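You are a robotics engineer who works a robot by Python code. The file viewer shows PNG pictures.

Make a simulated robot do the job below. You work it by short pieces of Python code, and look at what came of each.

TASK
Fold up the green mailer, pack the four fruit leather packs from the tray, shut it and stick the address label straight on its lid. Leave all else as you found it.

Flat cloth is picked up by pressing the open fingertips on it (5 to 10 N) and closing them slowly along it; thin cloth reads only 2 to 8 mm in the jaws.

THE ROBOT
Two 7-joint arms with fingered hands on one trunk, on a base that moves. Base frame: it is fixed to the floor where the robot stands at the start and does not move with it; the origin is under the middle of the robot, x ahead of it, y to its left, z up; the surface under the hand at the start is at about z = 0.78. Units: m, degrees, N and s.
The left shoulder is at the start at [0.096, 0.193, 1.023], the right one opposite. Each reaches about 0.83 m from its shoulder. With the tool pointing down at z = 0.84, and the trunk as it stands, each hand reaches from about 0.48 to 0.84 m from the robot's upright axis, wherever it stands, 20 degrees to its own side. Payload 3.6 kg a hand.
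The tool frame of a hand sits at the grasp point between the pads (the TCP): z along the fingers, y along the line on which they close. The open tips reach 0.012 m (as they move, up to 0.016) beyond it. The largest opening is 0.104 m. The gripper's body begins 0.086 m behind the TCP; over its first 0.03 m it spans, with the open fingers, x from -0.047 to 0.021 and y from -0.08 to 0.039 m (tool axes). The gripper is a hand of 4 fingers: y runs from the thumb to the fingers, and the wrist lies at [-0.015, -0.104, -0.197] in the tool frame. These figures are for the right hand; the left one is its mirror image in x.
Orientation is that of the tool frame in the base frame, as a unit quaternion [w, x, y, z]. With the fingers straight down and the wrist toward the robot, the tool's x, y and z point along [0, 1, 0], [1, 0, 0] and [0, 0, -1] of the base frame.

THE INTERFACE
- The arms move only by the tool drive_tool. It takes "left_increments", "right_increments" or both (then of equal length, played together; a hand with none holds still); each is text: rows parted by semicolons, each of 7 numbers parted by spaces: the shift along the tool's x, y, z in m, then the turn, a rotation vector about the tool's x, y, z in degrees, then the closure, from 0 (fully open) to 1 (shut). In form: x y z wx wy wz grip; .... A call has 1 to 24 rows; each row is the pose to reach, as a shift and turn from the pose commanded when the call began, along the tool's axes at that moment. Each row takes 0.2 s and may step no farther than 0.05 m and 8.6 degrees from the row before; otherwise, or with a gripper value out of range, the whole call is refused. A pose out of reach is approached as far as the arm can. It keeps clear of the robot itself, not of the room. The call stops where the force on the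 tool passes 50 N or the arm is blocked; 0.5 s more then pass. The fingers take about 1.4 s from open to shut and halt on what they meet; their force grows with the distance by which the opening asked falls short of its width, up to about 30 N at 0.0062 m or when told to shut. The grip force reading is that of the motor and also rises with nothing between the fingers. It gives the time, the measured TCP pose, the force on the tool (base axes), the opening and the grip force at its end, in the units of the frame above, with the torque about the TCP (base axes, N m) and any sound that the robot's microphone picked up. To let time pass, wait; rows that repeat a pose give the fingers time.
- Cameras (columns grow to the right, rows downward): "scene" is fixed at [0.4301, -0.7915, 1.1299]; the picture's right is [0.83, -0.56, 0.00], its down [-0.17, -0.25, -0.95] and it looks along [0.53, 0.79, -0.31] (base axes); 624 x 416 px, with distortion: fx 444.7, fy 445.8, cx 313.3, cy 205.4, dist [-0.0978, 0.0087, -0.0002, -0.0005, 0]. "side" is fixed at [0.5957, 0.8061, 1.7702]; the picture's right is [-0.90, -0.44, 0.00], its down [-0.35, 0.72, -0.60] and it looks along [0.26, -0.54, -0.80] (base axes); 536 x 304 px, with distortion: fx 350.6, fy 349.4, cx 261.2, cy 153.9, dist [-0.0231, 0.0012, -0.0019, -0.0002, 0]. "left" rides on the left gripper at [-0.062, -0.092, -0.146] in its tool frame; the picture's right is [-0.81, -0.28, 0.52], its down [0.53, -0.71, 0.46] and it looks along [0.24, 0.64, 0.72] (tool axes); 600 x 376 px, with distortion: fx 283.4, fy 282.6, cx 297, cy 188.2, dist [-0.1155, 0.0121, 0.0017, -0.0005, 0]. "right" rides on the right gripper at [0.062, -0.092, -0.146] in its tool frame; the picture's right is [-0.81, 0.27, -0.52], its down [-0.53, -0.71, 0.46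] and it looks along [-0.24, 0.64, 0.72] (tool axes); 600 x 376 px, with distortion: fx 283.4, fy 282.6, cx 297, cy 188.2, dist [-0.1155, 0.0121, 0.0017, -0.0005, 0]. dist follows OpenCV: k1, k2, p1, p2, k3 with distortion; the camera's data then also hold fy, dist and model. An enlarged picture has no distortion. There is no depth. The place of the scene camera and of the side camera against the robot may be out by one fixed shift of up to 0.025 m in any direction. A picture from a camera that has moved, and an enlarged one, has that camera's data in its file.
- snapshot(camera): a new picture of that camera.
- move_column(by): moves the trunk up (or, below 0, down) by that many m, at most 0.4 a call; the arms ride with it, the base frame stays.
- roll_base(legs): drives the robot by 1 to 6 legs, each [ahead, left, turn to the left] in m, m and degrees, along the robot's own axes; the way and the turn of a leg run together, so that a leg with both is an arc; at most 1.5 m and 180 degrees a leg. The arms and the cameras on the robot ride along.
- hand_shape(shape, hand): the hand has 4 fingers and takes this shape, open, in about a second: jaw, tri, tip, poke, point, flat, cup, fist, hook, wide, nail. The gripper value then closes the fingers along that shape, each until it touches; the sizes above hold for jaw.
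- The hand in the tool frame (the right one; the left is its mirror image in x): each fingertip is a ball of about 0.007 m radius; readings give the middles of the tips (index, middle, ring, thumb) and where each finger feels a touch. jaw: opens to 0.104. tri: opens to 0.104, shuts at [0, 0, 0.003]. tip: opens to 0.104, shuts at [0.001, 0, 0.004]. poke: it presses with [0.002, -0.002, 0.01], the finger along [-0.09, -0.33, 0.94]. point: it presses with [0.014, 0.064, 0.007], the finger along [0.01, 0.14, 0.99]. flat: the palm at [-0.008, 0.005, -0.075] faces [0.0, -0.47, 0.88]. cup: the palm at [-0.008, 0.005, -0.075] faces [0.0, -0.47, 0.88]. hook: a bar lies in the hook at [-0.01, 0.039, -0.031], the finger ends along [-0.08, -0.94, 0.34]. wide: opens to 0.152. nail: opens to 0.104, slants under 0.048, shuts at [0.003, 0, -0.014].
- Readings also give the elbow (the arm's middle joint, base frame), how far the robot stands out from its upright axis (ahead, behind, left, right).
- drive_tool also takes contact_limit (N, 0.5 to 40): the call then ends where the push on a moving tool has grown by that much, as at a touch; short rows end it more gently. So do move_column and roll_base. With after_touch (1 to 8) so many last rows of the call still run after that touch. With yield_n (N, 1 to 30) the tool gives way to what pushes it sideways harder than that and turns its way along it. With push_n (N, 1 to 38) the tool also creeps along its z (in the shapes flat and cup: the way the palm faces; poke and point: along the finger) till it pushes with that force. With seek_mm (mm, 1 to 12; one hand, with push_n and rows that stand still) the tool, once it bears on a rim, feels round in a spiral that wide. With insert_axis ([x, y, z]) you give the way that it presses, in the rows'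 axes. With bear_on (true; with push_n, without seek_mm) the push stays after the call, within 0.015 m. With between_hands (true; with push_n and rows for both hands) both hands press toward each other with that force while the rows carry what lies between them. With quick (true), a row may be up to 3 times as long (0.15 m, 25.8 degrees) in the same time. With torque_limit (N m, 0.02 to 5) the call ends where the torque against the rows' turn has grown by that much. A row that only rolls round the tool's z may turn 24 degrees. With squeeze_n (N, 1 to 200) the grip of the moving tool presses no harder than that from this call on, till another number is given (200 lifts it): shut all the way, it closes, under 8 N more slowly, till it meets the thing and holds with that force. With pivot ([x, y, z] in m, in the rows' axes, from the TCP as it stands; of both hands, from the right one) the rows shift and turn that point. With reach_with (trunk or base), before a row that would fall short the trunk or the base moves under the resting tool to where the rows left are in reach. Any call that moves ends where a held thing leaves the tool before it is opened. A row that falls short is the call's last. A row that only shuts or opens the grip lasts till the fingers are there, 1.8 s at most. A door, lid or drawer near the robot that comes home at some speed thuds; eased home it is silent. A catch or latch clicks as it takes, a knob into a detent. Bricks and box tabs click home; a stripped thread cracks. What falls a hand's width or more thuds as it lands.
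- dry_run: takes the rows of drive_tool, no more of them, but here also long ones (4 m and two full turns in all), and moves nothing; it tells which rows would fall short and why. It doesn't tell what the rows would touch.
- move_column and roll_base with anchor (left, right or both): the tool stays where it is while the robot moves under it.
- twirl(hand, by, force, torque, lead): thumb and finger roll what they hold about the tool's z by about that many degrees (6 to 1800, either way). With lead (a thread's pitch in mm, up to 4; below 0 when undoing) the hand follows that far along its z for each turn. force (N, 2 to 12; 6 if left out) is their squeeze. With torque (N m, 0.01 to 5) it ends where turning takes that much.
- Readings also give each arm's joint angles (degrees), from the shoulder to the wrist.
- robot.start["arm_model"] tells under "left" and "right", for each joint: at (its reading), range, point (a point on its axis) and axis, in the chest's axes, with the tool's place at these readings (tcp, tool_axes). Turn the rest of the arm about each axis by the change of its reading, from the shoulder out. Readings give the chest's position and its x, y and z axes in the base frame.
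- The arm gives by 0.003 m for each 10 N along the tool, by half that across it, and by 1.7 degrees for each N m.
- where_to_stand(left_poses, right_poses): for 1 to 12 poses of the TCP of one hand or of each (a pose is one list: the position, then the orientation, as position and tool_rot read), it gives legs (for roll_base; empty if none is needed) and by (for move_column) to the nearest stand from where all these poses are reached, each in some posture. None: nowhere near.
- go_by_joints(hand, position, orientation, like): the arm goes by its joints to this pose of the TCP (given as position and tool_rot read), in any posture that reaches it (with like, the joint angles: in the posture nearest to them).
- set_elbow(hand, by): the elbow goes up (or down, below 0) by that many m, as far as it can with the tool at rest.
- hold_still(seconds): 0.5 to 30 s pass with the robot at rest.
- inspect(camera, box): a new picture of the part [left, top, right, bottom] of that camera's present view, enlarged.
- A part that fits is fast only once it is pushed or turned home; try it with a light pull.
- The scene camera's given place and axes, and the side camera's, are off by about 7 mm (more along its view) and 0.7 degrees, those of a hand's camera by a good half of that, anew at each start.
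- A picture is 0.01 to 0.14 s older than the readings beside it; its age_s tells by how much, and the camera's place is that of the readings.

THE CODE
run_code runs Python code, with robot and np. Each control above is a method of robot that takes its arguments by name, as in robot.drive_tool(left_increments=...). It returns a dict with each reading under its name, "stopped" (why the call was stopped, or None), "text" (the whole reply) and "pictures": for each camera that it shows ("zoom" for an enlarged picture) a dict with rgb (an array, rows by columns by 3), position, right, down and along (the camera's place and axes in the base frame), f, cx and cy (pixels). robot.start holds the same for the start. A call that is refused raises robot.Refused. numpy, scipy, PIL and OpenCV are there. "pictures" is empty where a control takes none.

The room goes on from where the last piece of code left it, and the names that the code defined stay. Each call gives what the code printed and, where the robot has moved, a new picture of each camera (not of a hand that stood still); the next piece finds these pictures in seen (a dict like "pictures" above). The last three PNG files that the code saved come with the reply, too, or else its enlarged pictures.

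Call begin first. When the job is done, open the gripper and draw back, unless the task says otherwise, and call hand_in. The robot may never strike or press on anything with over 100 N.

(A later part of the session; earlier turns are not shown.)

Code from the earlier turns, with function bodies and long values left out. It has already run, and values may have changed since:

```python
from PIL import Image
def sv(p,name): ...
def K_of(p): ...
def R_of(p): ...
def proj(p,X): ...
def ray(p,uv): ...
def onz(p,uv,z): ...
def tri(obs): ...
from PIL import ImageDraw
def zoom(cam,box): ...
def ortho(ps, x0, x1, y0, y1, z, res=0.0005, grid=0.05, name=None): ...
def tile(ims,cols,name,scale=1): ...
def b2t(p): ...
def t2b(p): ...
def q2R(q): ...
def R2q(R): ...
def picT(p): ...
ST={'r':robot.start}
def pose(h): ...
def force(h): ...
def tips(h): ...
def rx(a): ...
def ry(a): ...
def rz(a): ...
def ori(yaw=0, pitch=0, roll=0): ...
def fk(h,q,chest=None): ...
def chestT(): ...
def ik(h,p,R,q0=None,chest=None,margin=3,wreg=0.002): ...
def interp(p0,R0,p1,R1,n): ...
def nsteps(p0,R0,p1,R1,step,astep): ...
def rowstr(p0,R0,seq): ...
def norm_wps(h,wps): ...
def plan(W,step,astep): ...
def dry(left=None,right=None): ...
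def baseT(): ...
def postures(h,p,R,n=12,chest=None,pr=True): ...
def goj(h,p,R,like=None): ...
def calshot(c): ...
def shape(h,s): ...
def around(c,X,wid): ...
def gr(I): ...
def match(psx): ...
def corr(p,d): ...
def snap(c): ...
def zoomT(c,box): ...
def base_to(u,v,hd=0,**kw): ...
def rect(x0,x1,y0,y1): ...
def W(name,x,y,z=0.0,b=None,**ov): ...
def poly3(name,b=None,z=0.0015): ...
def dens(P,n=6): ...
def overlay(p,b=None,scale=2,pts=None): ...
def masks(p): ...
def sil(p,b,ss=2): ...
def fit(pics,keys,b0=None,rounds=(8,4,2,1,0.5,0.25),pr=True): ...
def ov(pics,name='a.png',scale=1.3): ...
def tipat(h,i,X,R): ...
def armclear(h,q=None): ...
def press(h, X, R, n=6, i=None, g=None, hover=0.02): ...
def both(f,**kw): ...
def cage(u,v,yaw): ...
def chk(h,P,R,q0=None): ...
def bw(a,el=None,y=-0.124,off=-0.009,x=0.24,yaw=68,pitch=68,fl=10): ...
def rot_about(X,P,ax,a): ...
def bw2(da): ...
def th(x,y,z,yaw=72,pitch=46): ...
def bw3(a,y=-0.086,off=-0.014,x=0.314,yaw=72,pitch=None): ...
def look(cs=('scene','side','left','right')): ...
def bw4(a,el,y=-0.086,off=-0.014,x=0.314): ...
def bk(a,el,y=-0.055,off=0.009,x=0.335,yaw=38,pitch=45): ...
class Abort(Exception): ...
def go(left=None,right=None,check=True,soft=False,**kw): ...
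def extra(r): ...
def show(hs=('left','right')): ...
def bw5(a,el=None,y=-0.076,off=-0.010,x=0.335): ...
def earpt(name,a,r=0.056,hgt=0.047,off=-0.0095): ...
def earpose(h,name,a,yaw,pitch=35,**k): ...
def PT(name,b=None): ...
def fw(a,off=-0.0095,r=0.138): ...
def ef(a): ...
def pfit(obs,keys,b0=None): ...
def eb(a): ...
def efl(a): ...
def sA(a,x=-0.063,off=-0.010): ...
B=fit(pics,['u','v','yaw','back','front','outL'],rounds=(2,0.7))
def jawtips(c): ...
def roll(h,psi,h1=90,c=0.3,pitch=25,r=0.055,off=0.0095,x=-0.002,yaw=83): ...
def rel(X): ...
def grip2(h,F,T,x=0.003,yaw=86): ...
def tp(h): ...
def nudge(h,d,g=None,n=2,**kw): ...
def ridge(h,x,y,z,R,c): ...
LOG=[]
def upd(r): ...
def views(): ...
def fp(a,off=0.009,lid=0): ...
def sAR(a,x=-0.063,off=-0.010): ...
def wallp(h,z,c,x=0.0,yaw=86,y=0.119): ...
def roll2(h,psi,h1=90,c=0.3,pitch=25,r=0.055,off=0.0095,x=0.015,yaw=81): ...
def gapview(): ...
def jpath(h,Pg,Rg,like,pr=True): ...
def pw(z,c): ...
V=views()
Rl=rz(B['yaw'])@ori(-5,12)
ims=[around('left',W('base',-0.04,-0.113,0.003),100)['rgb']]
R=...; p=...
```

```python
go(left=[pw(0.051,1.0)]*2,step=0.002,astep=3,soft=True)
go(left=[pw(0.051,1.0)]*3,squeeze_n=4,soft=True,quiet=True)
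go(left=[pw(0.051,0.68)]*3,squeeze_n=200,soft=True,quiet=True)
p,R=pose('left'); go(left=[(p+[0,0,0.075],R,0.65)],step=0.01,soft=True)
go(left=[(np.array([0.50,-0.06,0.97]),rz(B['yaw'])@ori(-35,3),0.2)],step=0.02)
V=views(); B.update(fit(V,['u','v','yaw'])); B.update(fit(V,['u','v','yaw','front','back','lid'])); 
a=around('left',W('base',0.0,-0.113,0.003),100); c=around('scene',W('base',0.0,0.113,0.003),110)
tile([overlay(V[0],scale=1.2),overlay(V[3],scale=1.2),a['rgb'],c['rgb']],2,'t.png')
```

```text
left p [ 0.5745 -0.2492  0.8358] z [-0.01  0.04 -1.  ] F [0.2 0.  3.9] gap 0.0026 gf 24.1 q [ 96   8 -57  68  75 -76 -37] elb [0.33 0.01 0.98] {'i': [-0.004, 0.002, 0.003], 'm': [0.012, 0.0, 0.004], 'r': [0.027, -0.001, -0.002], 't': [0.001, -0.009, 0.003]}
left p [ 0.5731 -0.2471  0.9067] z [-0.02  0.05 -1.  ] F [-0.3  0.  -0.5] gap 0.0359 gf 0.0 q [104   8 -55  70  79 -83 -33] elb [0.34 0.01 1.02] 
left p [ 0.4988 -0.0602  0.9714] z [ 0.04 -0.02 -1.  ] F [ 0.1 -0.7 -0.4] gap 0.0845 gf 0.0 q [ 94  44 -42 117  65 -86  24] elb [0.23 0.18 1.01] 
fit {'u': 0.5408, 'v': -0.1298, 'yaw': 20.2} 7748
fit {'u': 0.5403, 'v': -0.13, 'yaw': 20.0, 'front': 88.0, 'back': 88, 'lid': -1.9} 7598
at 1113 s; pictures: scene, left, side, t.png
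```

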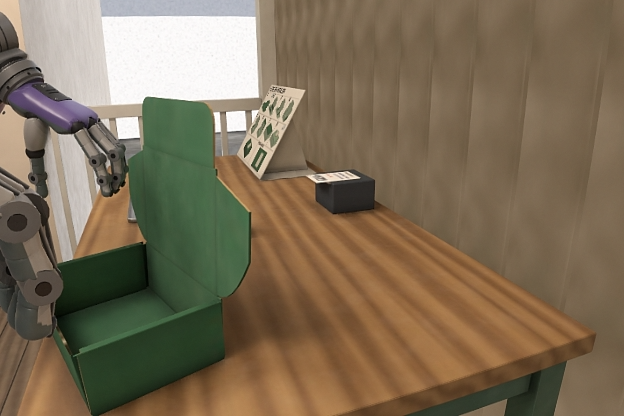

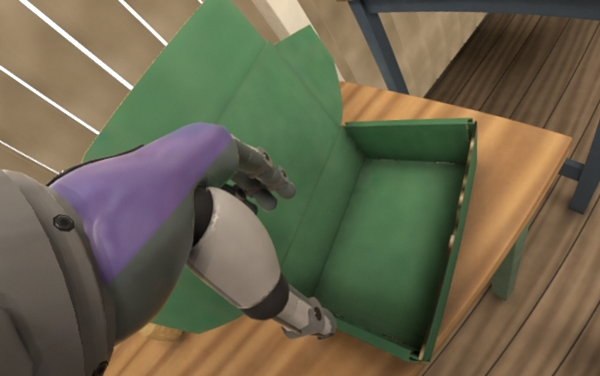

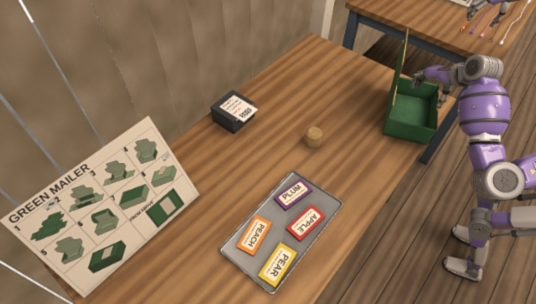

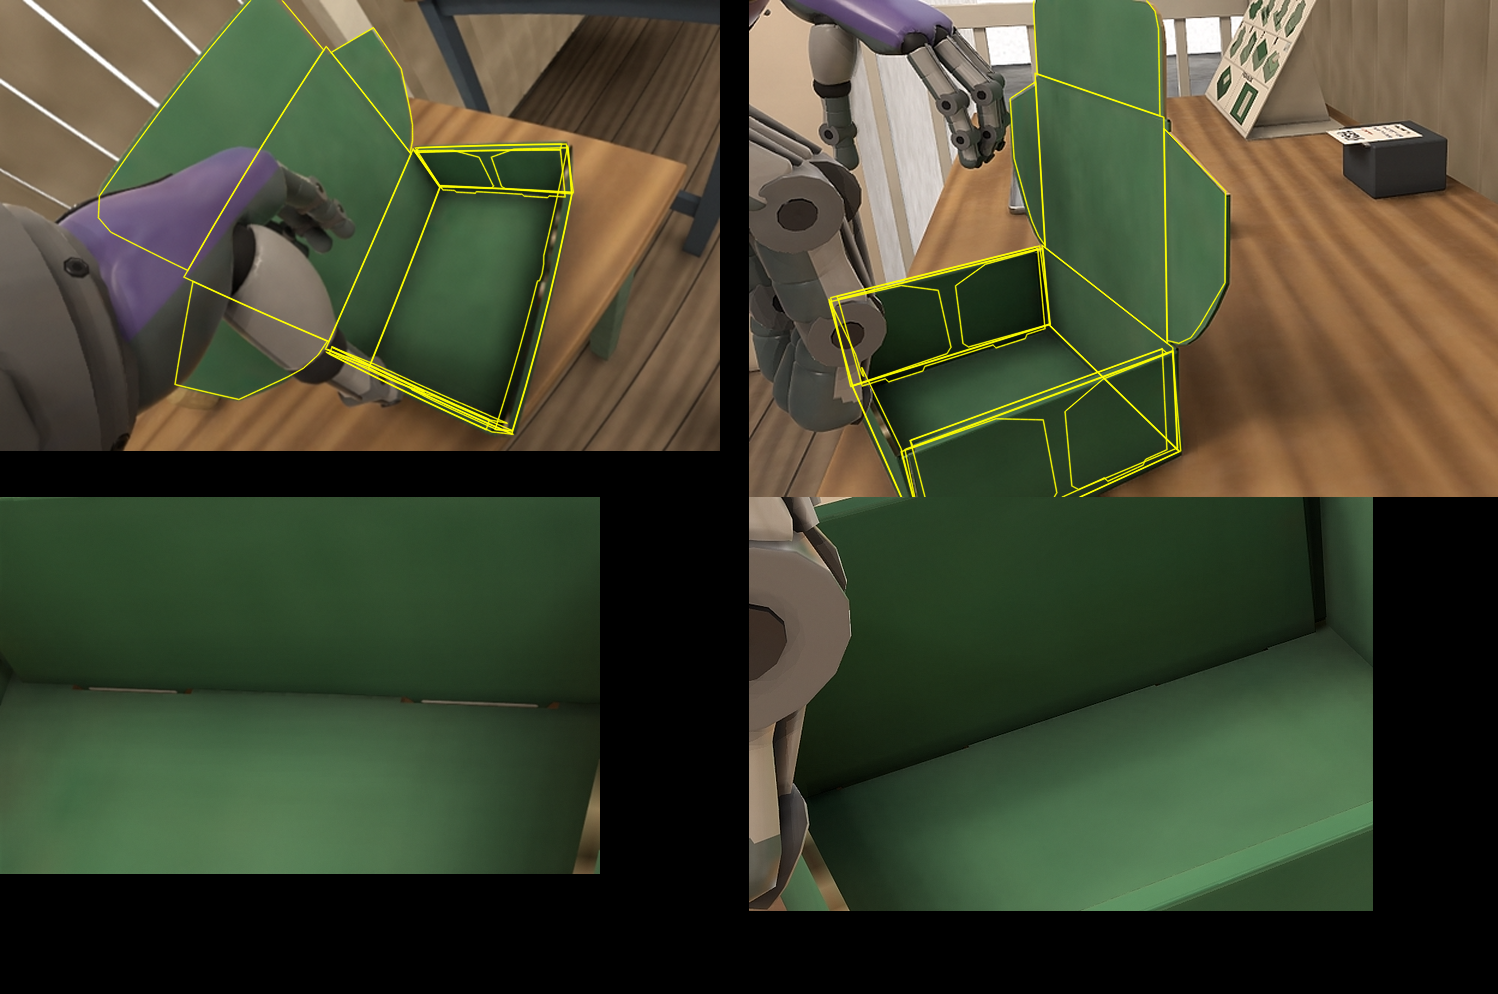

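```python
go(left=[wallp('left',0.115,0.55,yaw=90)],step=0.015,quiet=True); go(left=[wallp('left',0.04,0.55,yaw=90)],step=0.01,quiet=True)
go(left=[wallp('left',0.04,1.0,yaw=90)]*8,squeeze_n=8)
p,R=pose('left'); R2=rz(-20)@R
go(left=[(np.array([0.572,0.0,p[2]]),R2,1.0)],step=0.006,soft=True)
nudge('left',[0,0,0],g=0.65,n=3,squeeze_n=200,quiet=True)
p,R=pose('left'); go(left=[(p+[0,0,0.08],R,0.6),(np.array([0.50,0.05,0.98]),ori(-40,3),0.2)],step=0.015,soft=True)
B.update(u=0.58,v=-0.12,yaw=0)
V=views(); B.update(fit(V,['u','v','yaw'],rounds=(16,8,4,2,1,0.5,0.25))); ov(V)
```

```text
left p [ 0.4911 -0.0201  0.8237] z [ 0.02 -0.06 -1.  ] F [-0.1 -0.7  0.1] gap 0.009 gf 8.1 q [ 78  46 -42  94  90 -75 -47] elb [0.19 0.18 0.96] {'i': [-0.006, 0.002, 0.003], 'm': [0.011, 0.001, 0.003], 'r': [0.029, 0.002, 0.0], 't': [0.0, -0.006, 0.003]}
left p [ 0.5721 -0.0002  0.8242] z [ 0.   -0.07 -1.  ] F [ 0.6  0.  -0.9] gap 0.0066 gf 8.1 q [ 97  26 -46  48  93 -93 -84] elb [0.3 0.1 1. ] {'i': [-0.006, 0.004, 0.003], 'm': [0.01, 0.002, 0.003], 'r': [0.027, 0.001, 0.0], 't': [-0.0, -0.007, 0.003]}
left p [0.5016 0.0488 0.9813] z [ 0.05 -0.04 -1.  ] F [-0.3  0.3 -0.6] gap 0.0842 gf 0.0 q [ 93  56 -36 102  88 -81 -12] elb [0.18 0.22 1.03] 
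fit {'u': 0.5892, 'v': -0.1177, 'yaw': 4.6} 6432
at 1128 s; pictures: scene, left, side, a.png
```

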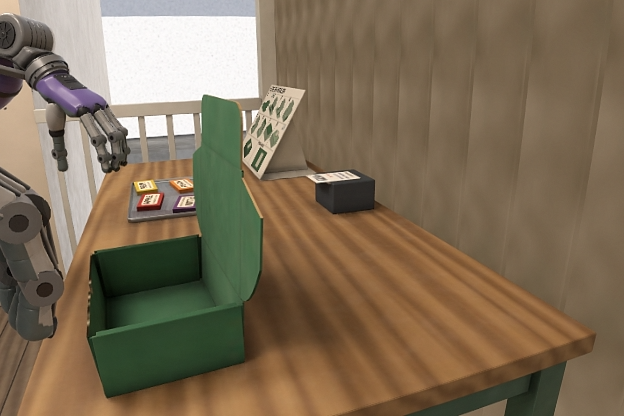

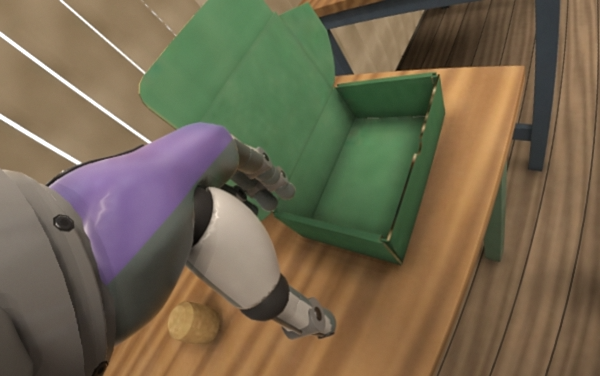

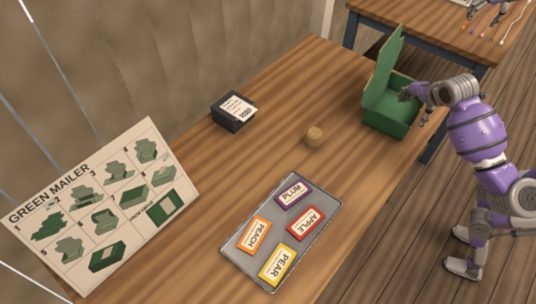

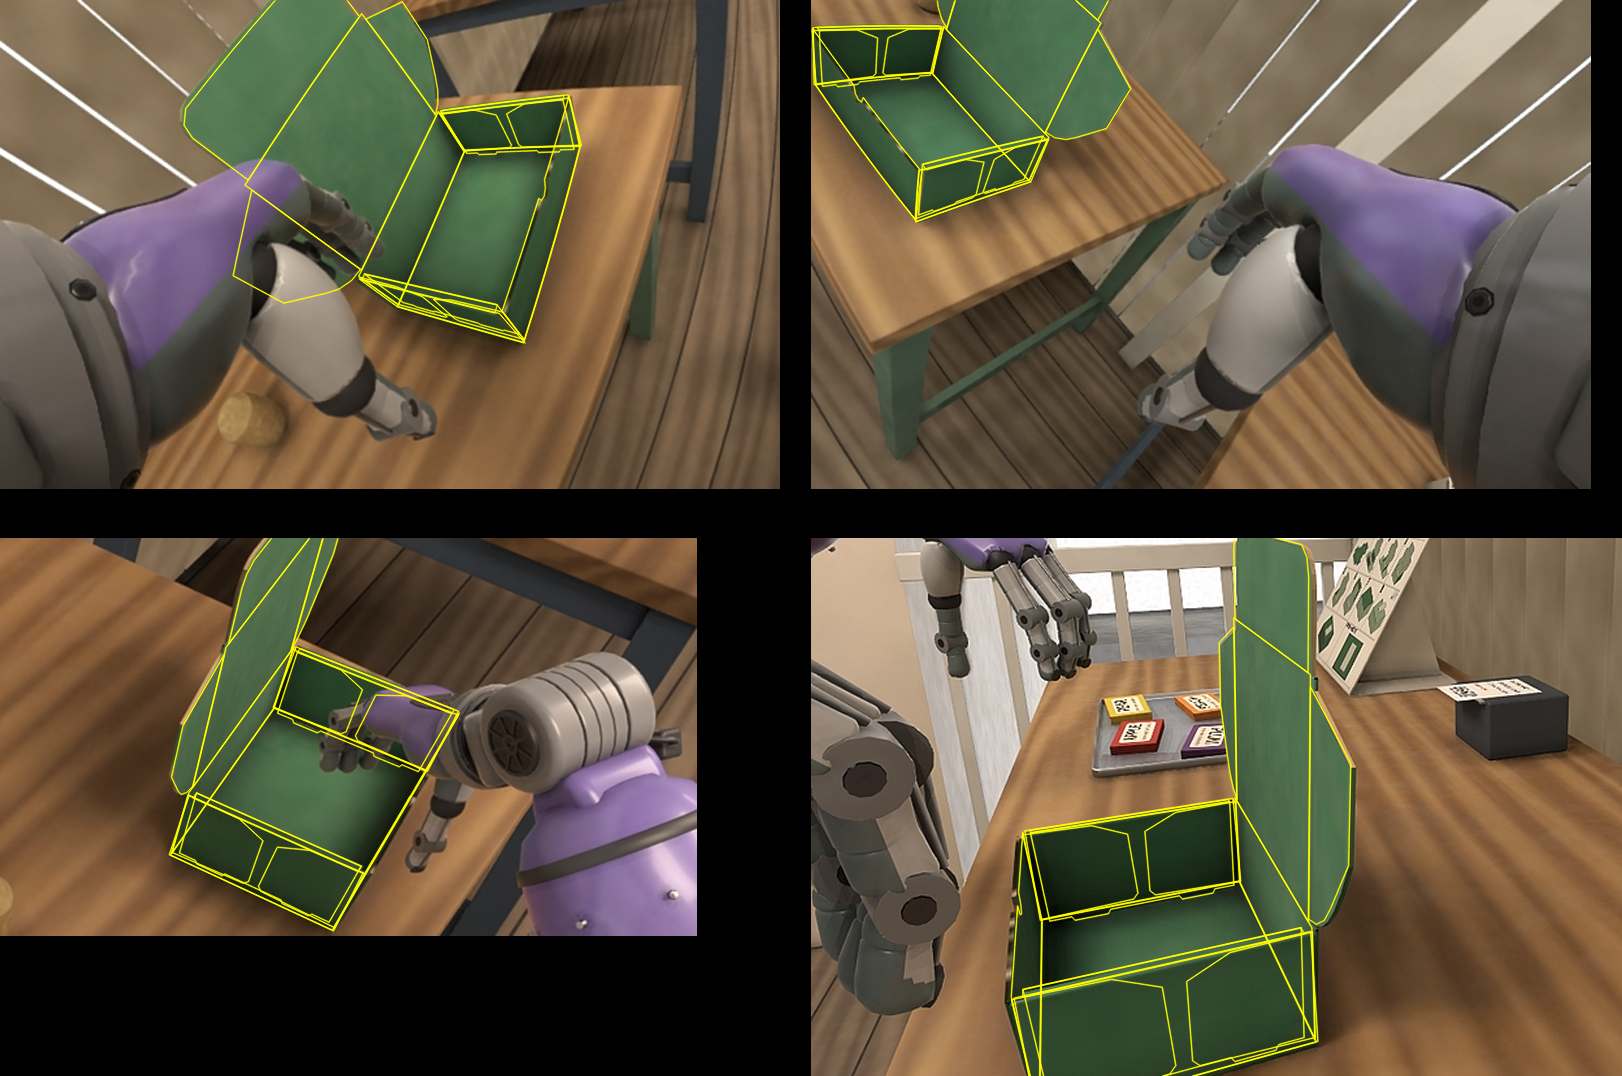

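```python
p,R=pose('right'); go(right=[(p+[-0.02,0,0.02],R,0.6)],step=0.02,quiet=True)
base_to(0.0,0.24,0); show()
go(left=[(np.array([0.53,0.66,0.95]),ori(-12,0),0.0)],step=0.025)
T1=snap('left'); T2=around('side',[0.63,0.52,0.79],170); T3=around('scene',[0.63,0.52,0.79],130)
tile([T1['rgb'],T2['rgb'],T3['rgb']],2,'t.png',1.3)
```

```text
base [0.0352 0.2367 0.4   ] None []
left p [0.5779 0.4663 0.9805] z [ 0.04 -0.04 -1.  ] F [0.6 0.  0.2] gap 0.0842 gf 0.0 q [ 93  56 -36 102  88 -81 -12] elb [0.29 0.68 1.03] 
right p [ 0.4729 -0.0717  1.0399] z [ 0.16  0.05 -0.99] F [ 0.5  0.5 -0.7] gap 0.0402 gf 0.0 q [104  97 -48 130  91 -62  22] elb [ 0.11 -0.27  1.13] 
left p [0.5299 0.6598 0.949 ] z [-0.  0. -1.] F [0.1 0.7 0.1] gap 0.1023 gf 0.0 q [ 72  88 -30 104  88 -63   4] elb [0.15 0.74 1.1 ] 
at 1136 s; pictures: scene, right, left, side, t.png
```

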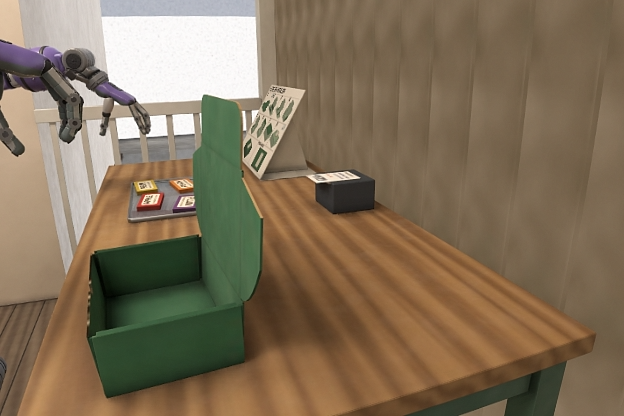

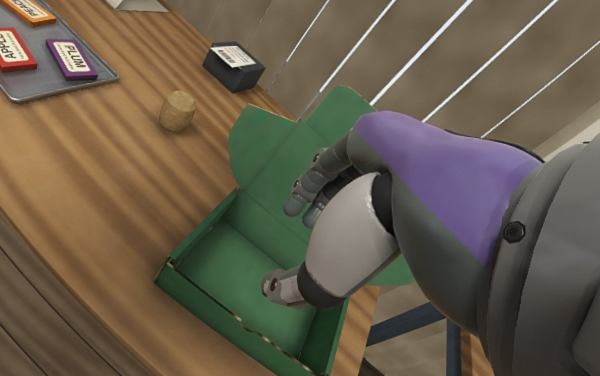

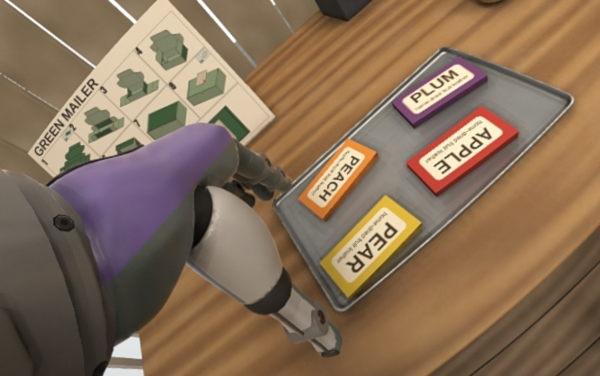

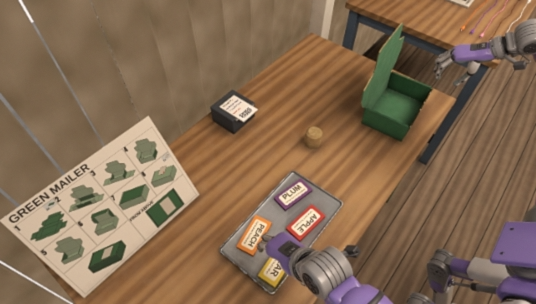

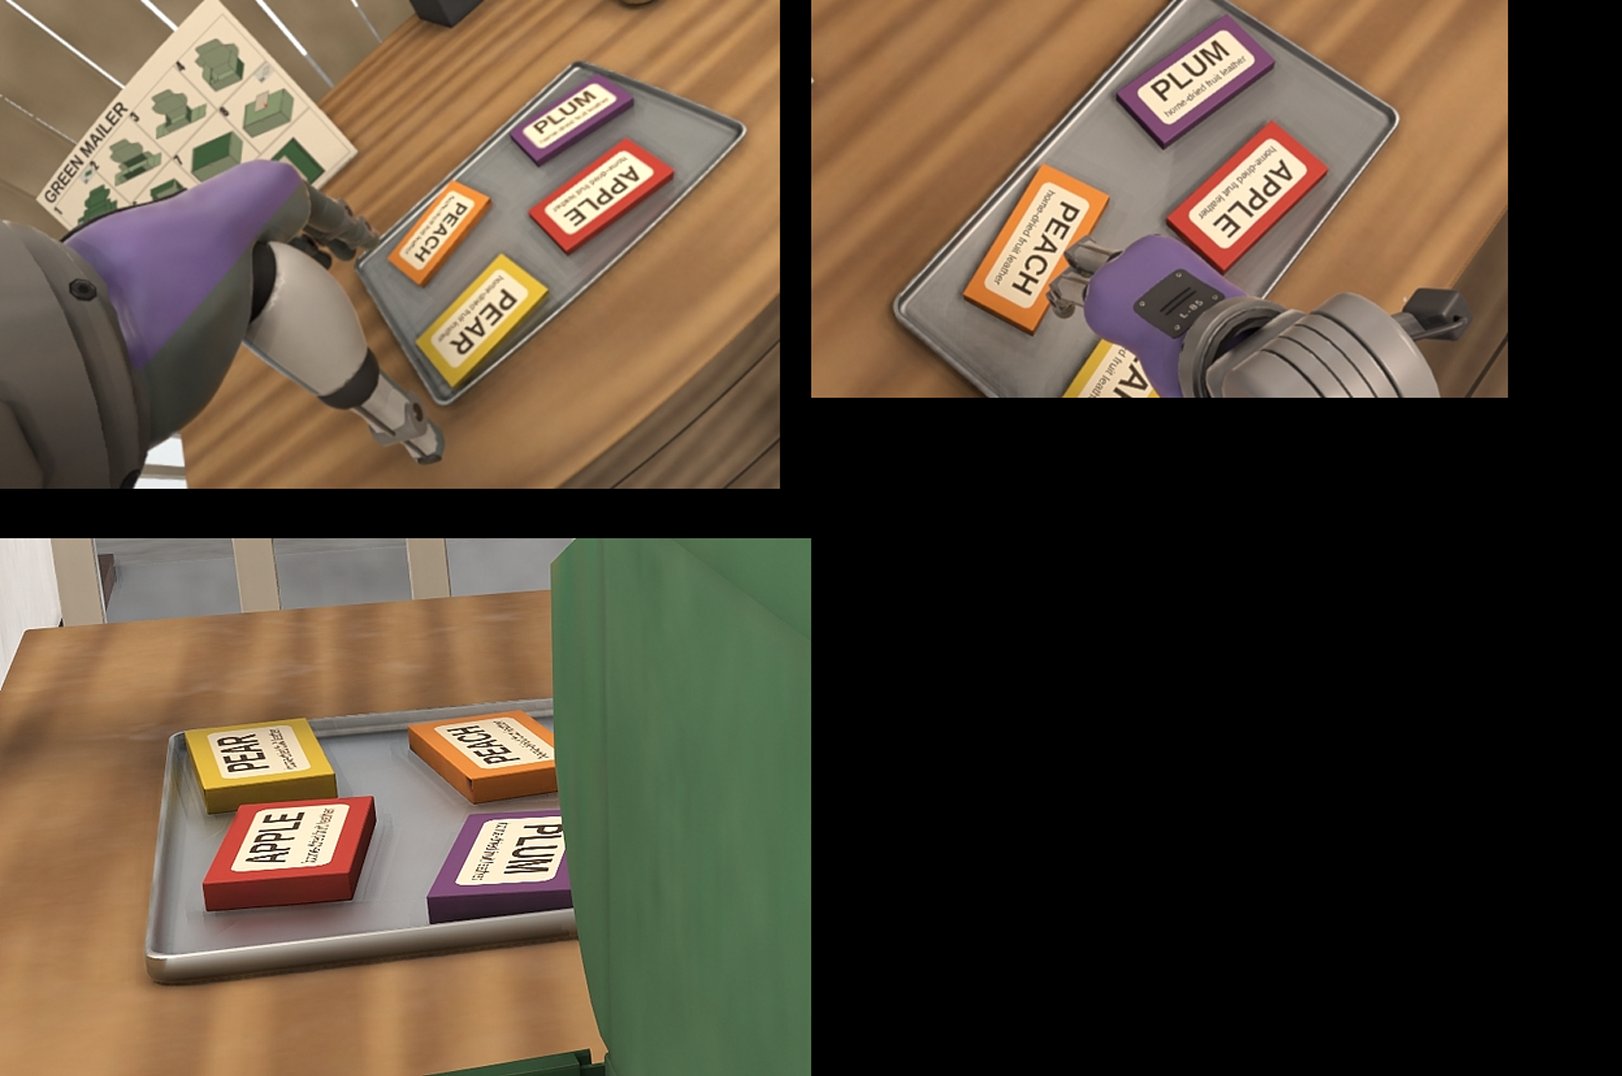

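```python
o2=np.array([811,0]); o3=np.array([0,538])
for a,b,c in [((628,138),(1273,121),(352,877)),((674,170),(1328,168),(203,884)),((567,243),(1223,264),(238,803)),((529,207),(1168,215),(375,797))]:
    print(tri([(T1,np.array(a)/1.3),(T2,(np.array(b)-o2)/1.3),(T3,(np.array(c)-o3)/1.3)]))
Z=zoomT('left',[260,40,590,320])
I1=ortho(Z,0.50,0.76,0.32,0.72,0.794,res=0.0005,grid=0.02); I2=ortho(T2,0.50,0.76,0.32,0.72,0.794,res=0.0005,grid=0.02)
tile([np.array(I1),np.array(I2)],2,'t.png',1)
```

```text
(array([0.6016, 0.4131, 0.793 ]), [array([-0. ,  1.5]), array([-0.4, -2. ]), array([-1.2, -0.3])])
(array([0.5469, 0.4209, 0.7944]), [array([0.7, 1.7]), array([-0.2, -1.5]), array([ 1.1, -0.9])])
(array([0.5615, 0.5313, 0.7975]), [array([0.7, 3.4]), array([ 1.6, -2.3]), array([ 5.1, -2. ])])
(array([0.616 , 0.5258, 0.7956]), [array([0.5, 2.6]), array([ 0.2, -2.7]), array([ 1.4, -1.4])])
at 1136 s; pictures: t.png
```

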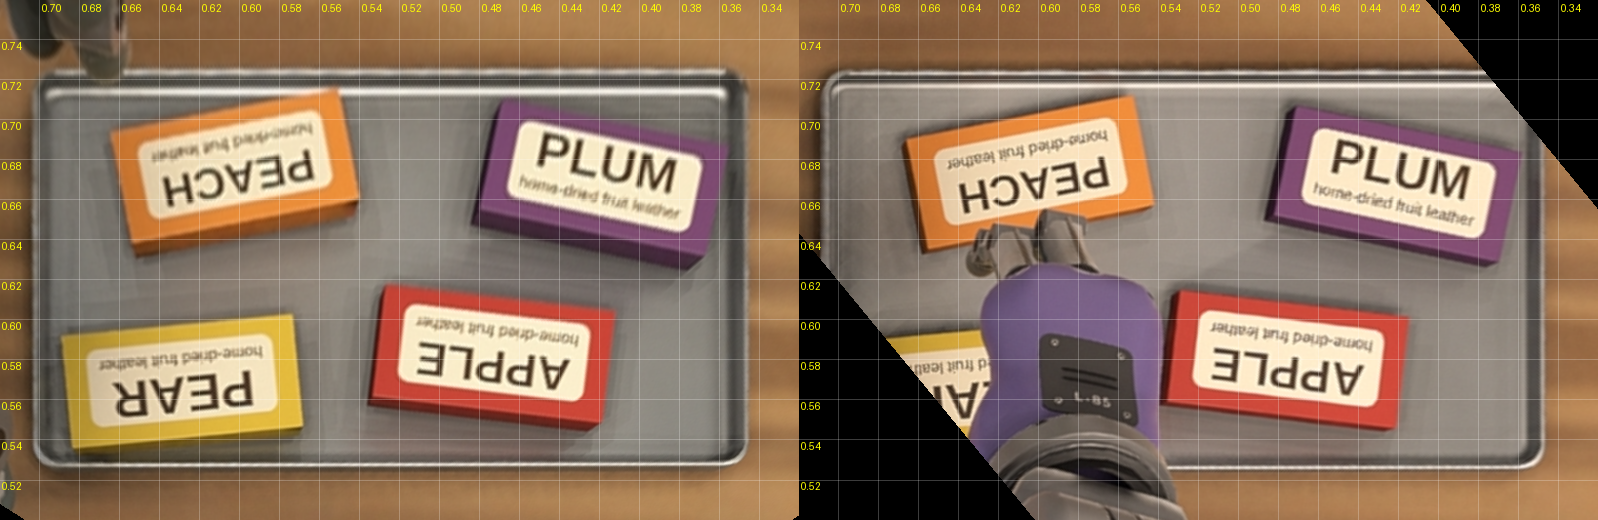

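```python
PK={'apple':(0.582,0.4745,-6.5),'plum':(0.670,0.419,-11.8),'peach':(0.676,0.603,10.6),'pear':(0.569,0.629,5.3)}
shape('left','tri'); print(ST['r']['left_fingertips'])
for c in (0.3,0.46):
    p,R=pose('left'); go(left=[(p,R,c)]*4,quiet=True); print(c,ST['r']['left_finger_gap'],ST['r']['left_fingertips'])
```

```text
[[-0.0091, 0.0533, 0.0041], [0.0094, 0.0592, 0.0039], [0.0251, -0.0074, -0.0496], [0.0, -0.0596, 0.002]]
0.3 0.074 [[-0.0085, 0.0426, 0.0039], [0.0098, 0.0441, 0.0042], [0.0249, -0.0074, -0.055], [0.0, -0.0447, 0.0027]]
0.46 0.0551 [[-0.0087, 0.0355, 0.0042], [0.0092, 0.035, 0.0027], [0.0249, -0.0074, -0.055], [-0.0003, -0.0358, 0.0033]]
at 1141 s; pictures: scene, left, side
```

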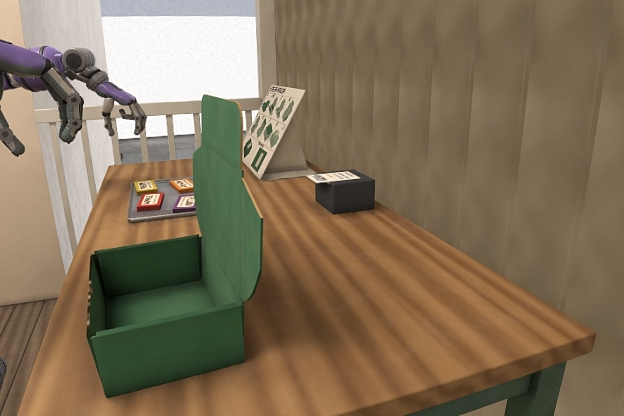

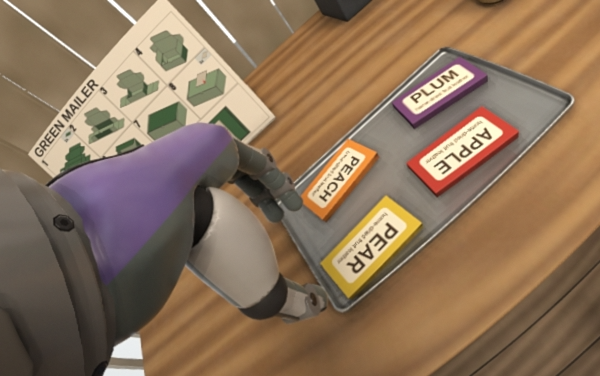

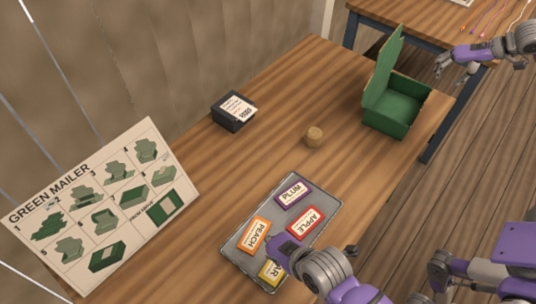

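```python
def pk(n,z,c,df=0.0,dl=0.0):
    u,v,y=PK[n]; return (np.array([u,v,z])+rz(y)@[df,dl,0],ori(y,0),c)
def pkcheck(n,name='t.png'):
    u,v,y=PK[n]; a=around('left',[u,v,0.794],280); I=Image.fromarray(a['rgb']).resize((900,564)); d=ImageDraw.Draw(I)
    C=[np.array([u,v,0.794])+rz(y)@[sx*0.028,sy*0.0575,0] for sx,sy in ((1,1),(1,-1),(-1,-1),(-1,1),(1,1))]
    d.line([tuple(q*1.5) for q in proj(a,np.array(C))],fill=(0,255,255)); I.save(name)
go(left=[pk('apple',0.90,0.35,0.002),pk('apple',0.825,0.35,0.002)],step=0.02); pkcheck('apple')
```

```text
left p [0.5838 0.4748 0.8255] z [-0.  0. -1.] F [0.6 0.6 0. ] gap 0.0662 gf 0.1 q [ 75  56 -45 113  46 -72  39] elb [0.26 0.68 0.97]
at 1144 s; pictures: scene, left, side, t.png
```

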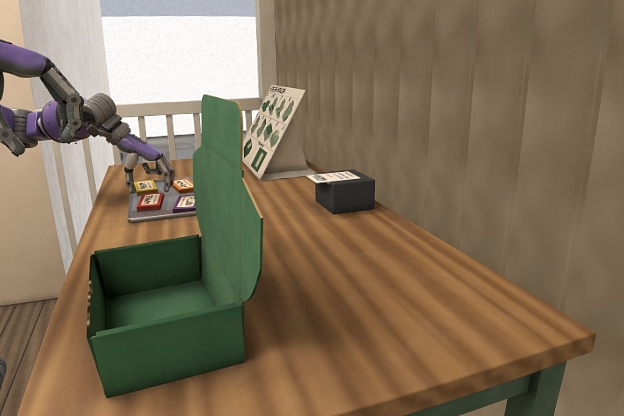

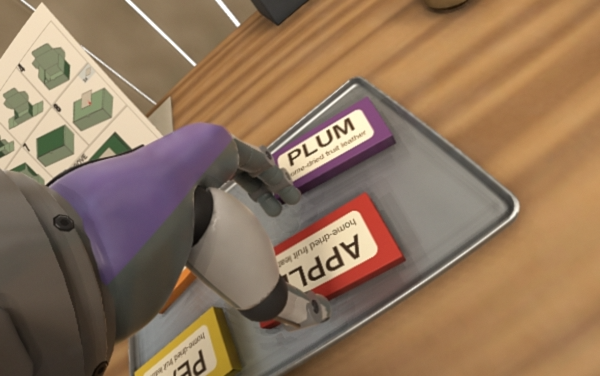

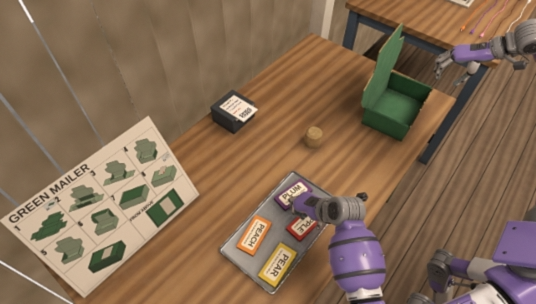

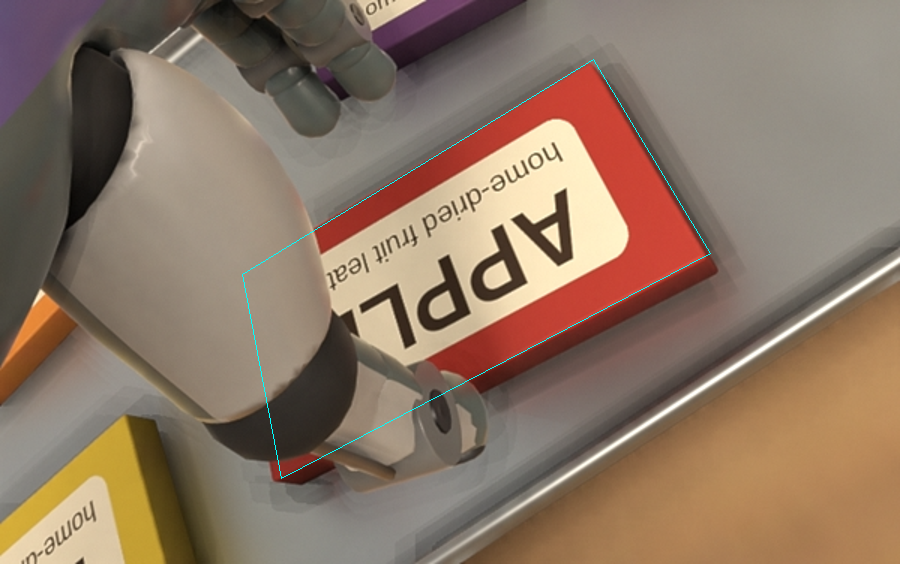

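```python
def pick(n,c=0.35,df=0.0,dl=0.0):
    go(left=[pk(n,0.803,c,df,dl)],step=0.008,quiet=True)
    go(left=[pk(n,0.788,c,df,dl)],step=0.002,contact_limit=2)
    p,R=pose('left')
    if p[2]>0.797: raise Abort('touched high')
    go(left=[(p+[0,0,0.001],R,0.7)]*7,squeeze_n=9,soft=True)
    p,R=pose('left'); go(left=[(p+[0,0,0.03],R)],step=0.006,soft=True)
pick('apple',df=0.002)
```

```text
STOPPED stopped in row 7 (left hand): the force on the tool changed by as much as was asked; the commanded pose now lies on the row's line, as far along as the tool got
left p [0.5844 0.4739 0.7957] z [ 0. -0. -1.] F [-0.1 -0.8  0. ] gap 0.0666 gf 0.0 q [ 71  55 -46 111  42 -68  39] elb [0.25 0.67 0.96] {'t': [-0.003, -0.047, 0.011]}
left p [0.5838 0.4744 0.797 ] z [-0. -0. -1.] F [-0.4 -0.3 -0.5] gap 0.0499 gf 8.9 q [ 72  55 -46 111  42 -69  39] elb [0.25 0.67 0.96] {'i': [-0.009, 0.026, 0.004], 'm': [0.009, 0.027, 0.004], 't': [-0.0, -0.03, 0.003]}
left p [0.5838 0.4749 0.8267] z [-0. -0. -1.] F [ 0.4 -0.7 -0.7] gap 0.0503 gf 9.0 q [ 74  56 -44 113  46 -73  38] elb [0.26 0.68 0.97] {'i': [-0.008, 0.027, 0.004], 'm': [0.009, 0.028, 0.004], 't': [0.0, -0.028, 0.003]}
at 1150 s; pictures: scene, left, side
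```

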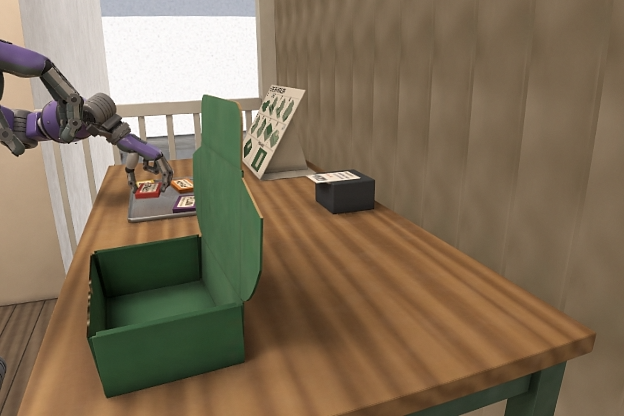

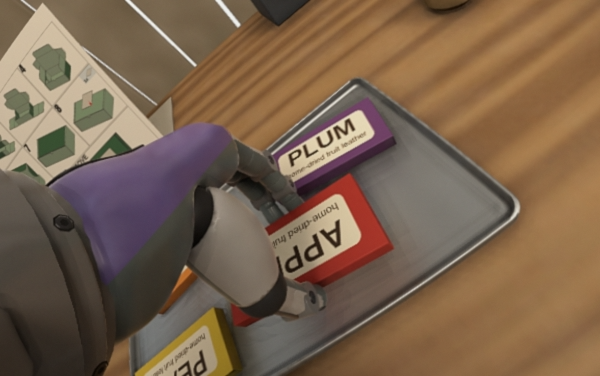

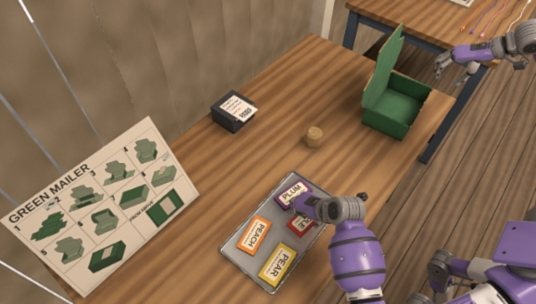

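```python
def carry():
    p,R=pose('left'); go(left=[(np.array([p[0],p[1],0.90]),R),(np.array([0.53,0.43,0.93]),ori(-50,0))],step=0.02,astep=5,quiet=True)
    base_to(0.035,-0.20,0)
def inbox(y,z,x=0.005,c=None): return (W('base',x,y,z),rz(B['yaw'])@ori(-90,0),c)
carry(); show()
go(left=[inbox(-0.02,0.13),inbox(-0.042,0.11)],step=0.015,astep=5)
V=views(); B.update(fit(V[1:],['u','v','yaw'])); ov(V)
```

```text
base [ 0.0314 -0.1969 -0.1   ] None []
left p [ 0.5289 -0.0081  0.929 ] z [-0. -0. -1.] F [ 0.3 -0.9 -0.7] gap 0.0503 gf 8.9 q [ 85  58 -38 115  82 -78  -4] elb [0.27 0.25 1.01] {'i': [-0.009, 0.028, 0.004], 'm': [0.009, 0.027, 0.004], 't': [-0.0, -0.029, 0.003]}
right p [ 0.469  -0.5108  1.0391] z [ 0.17  0.05 -0.98] F [-0.7  0.3  1.1] gap 0.0402 gf 0.0 q [103  97 -48 130  91 -62  22] elb [ 0.11 -0.71  1.13] 
left p [ 0.5972 -0.1593  0.8912] z [ 0.  0. -1.] F [-0.3 -0.2  0.2] gap 0.0504 gf 8.7 q [ 96  25 -50  82  85 -84 -40] elb [0.38 0.11 0.99] {'i': [-0.009, 0.026, 0.004], 'm': [0.008, 0.027, 0.003], 't': [0.0, -0.029, 0.003]}
fit {'u': 0.5885, 'v': -0.1187, 'yaw': 4.7} 9929
at 1160 s; pictures: scene, right, left, side, a.png
```

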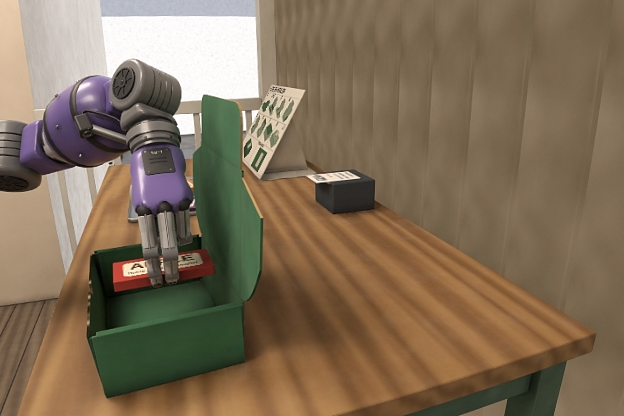

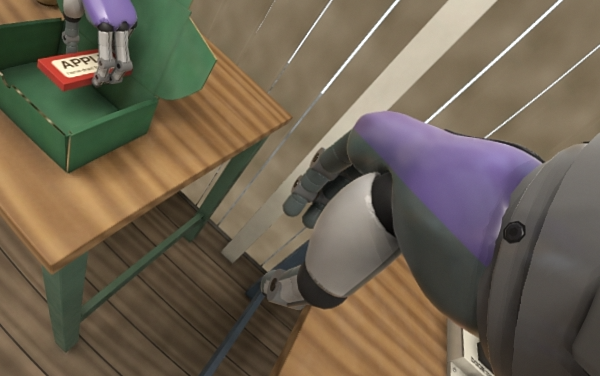

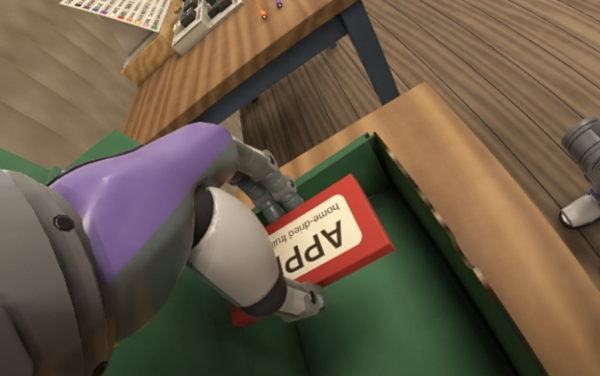

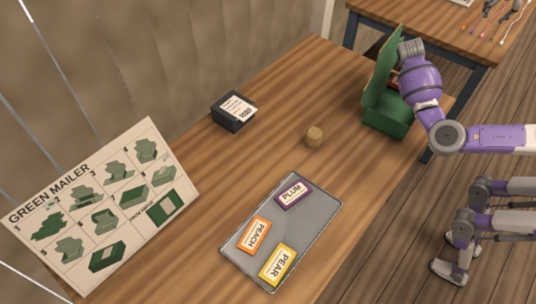

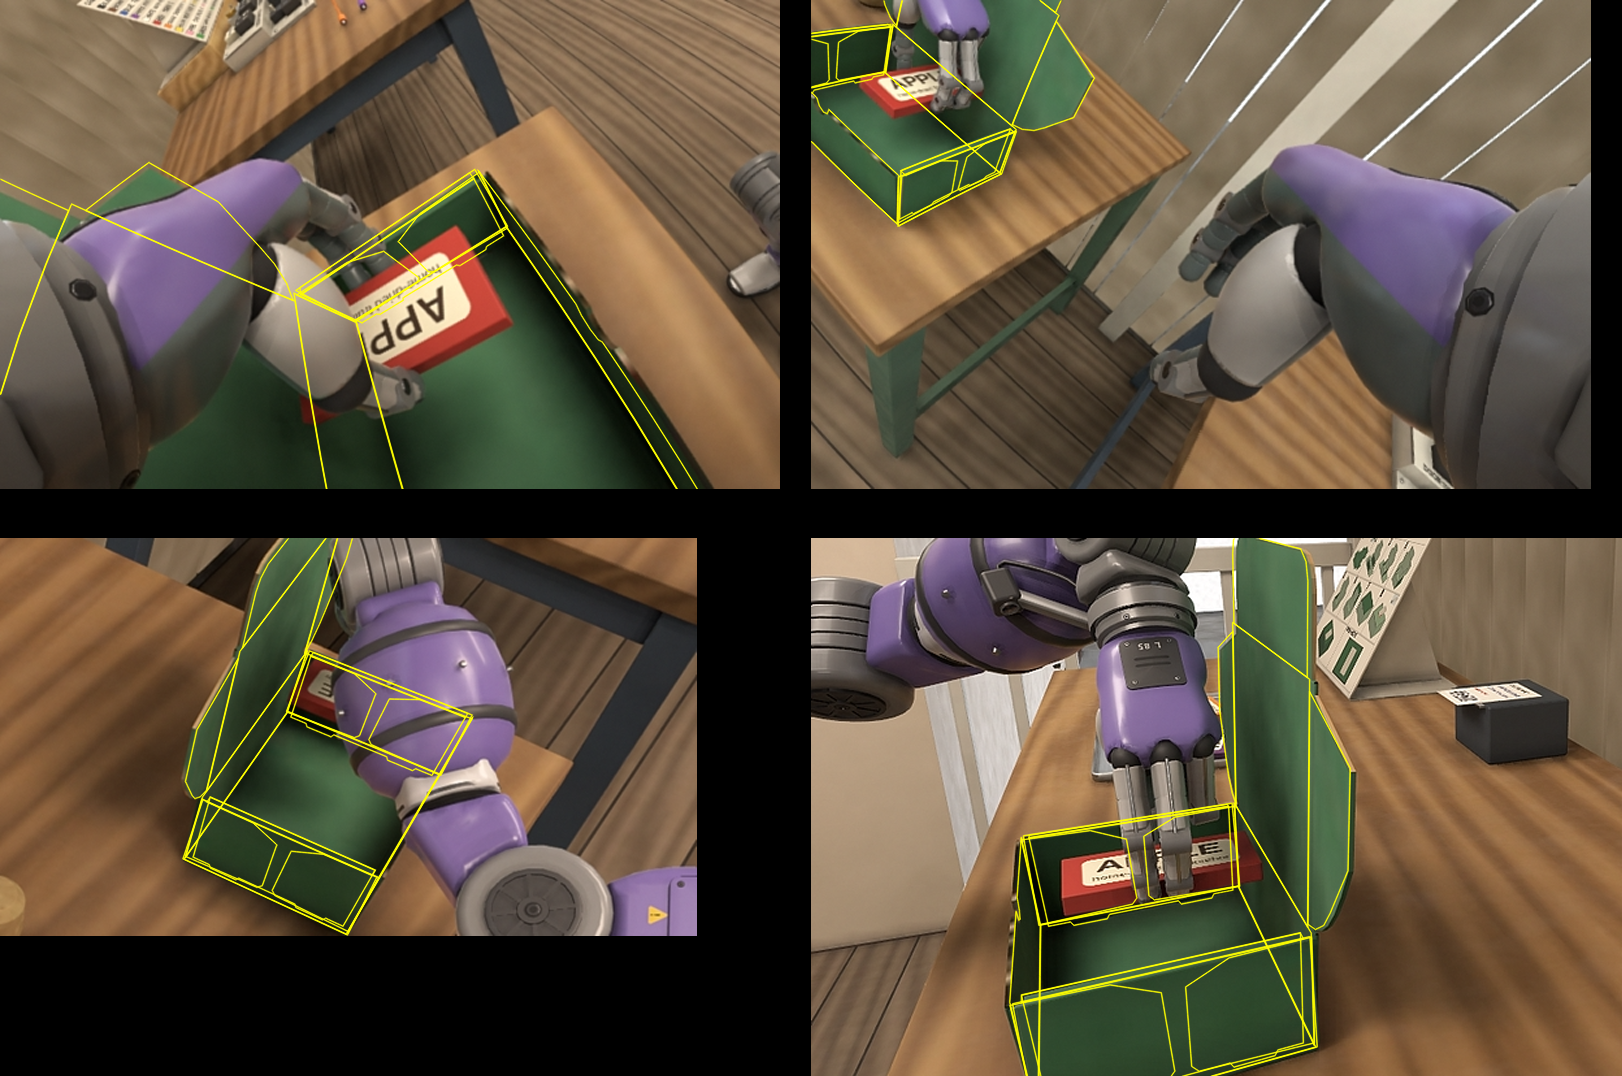

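```python
def place(y,z0,x=0.005):
    go(left=[inbox(y,z0+0.012,x)],step=0.01,contact_limit=5,quiet=True)
    go(left=[inbox(y,z0-0.008,x)],step=0.002,contact_limit=2); tp('left')
    p,R=pose('left'); go(left=[(p,R,0.385)]*4,soft=True)
    go(left=[(p+[0,0,0.025],R)],step=0.005,soft=True,quiet=True)
    go(left=[inbox(y,0.12,x),(np.array([0.53,-0.01,0.93]),ori(-50,0),0.35)],step=0.02,astep=5,soft=True)
place(-0.042,0.015)
```

```text
STOPPED stopped in row 9 (left hand): the force on the tool changed by as much as was asked; the commanded pose now lies on the row's line, as far along as the tool got
left p [ 0.5981 -0.159   0.7943] z [ 0.   -0.01 -1.  ] F [-0.3 -0.2  0.4] gap 0.0505 gf 8.8 q [ 88  25 -53  78  82 -75 -48] elb [0.37 0.11 0.95] {'i': [-0.008, 0.027, 0.004], 'm': [0.008, 0.028, 0.004], 't': [0.0, -0.03, 0.003]}
tips [-0.0025, -0.0729, 0.0105] [0.0157, -0.0727, 0.0101] [0.0313, -0.0363, 0.0795] [0.0065, -0.0064, 0.0102]
left p [ 0.5982 -0.159   0.7942] z [ 0.   -0.01 -1.  ] F [ 0.7 -0.2  0.4] gap 0.064 gf 0.0 q [ 88  25 -53  78  82 -75 -48] elb [0.37 0.11 0.96] 
left p [ 0.5299 -0.0096  0.9302] z [-0.  0. -1.] F [ 1.2  0.3 -0.9] gap 0.0666 gf 0.1 q [ 84  58 -37 115  82 -78  -4] elb [0.27 0.25 1.01]
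at 1173 s; pictures: scene, left, side
```

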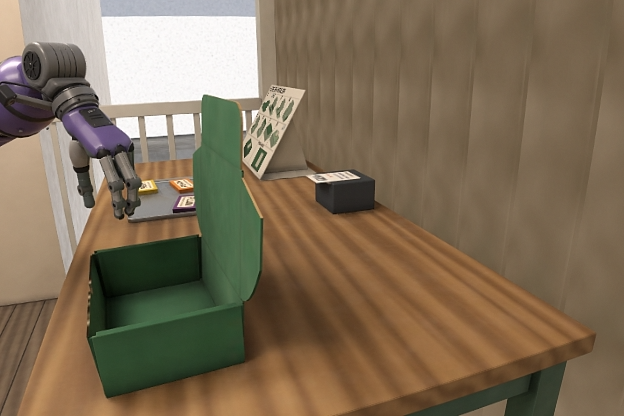

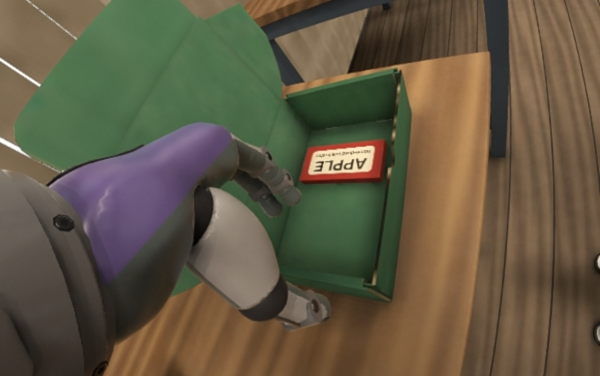

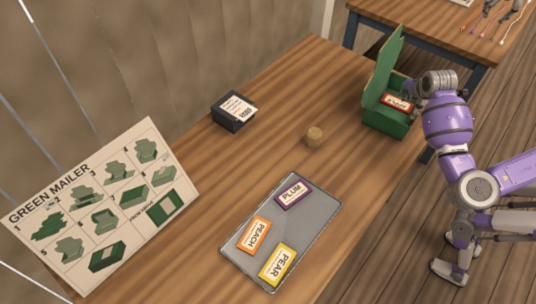

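```python
base_to(0.05,0.22,0)
go(left=[pk('plum',0.90,0.35,-0.003,-0.005),pk('plum',0.822,0.35,-0.003,-0.005)],step=0.02,astep=5); pkcheck('plum')
```

```text
base [0.0473 0.2194 0.4   ] None []
left p [0.6666 0.4136 0.8214] z [ 0. -0. -1.] F [ 0.1  0.7 -0.4] gap 0.0667 gf 0.1 q [ 83  42 -48  95  46 -71  28] elb [0.33 0.61 0.96]
at 1180 s; pictures: scene, right, left, side, t.png
```

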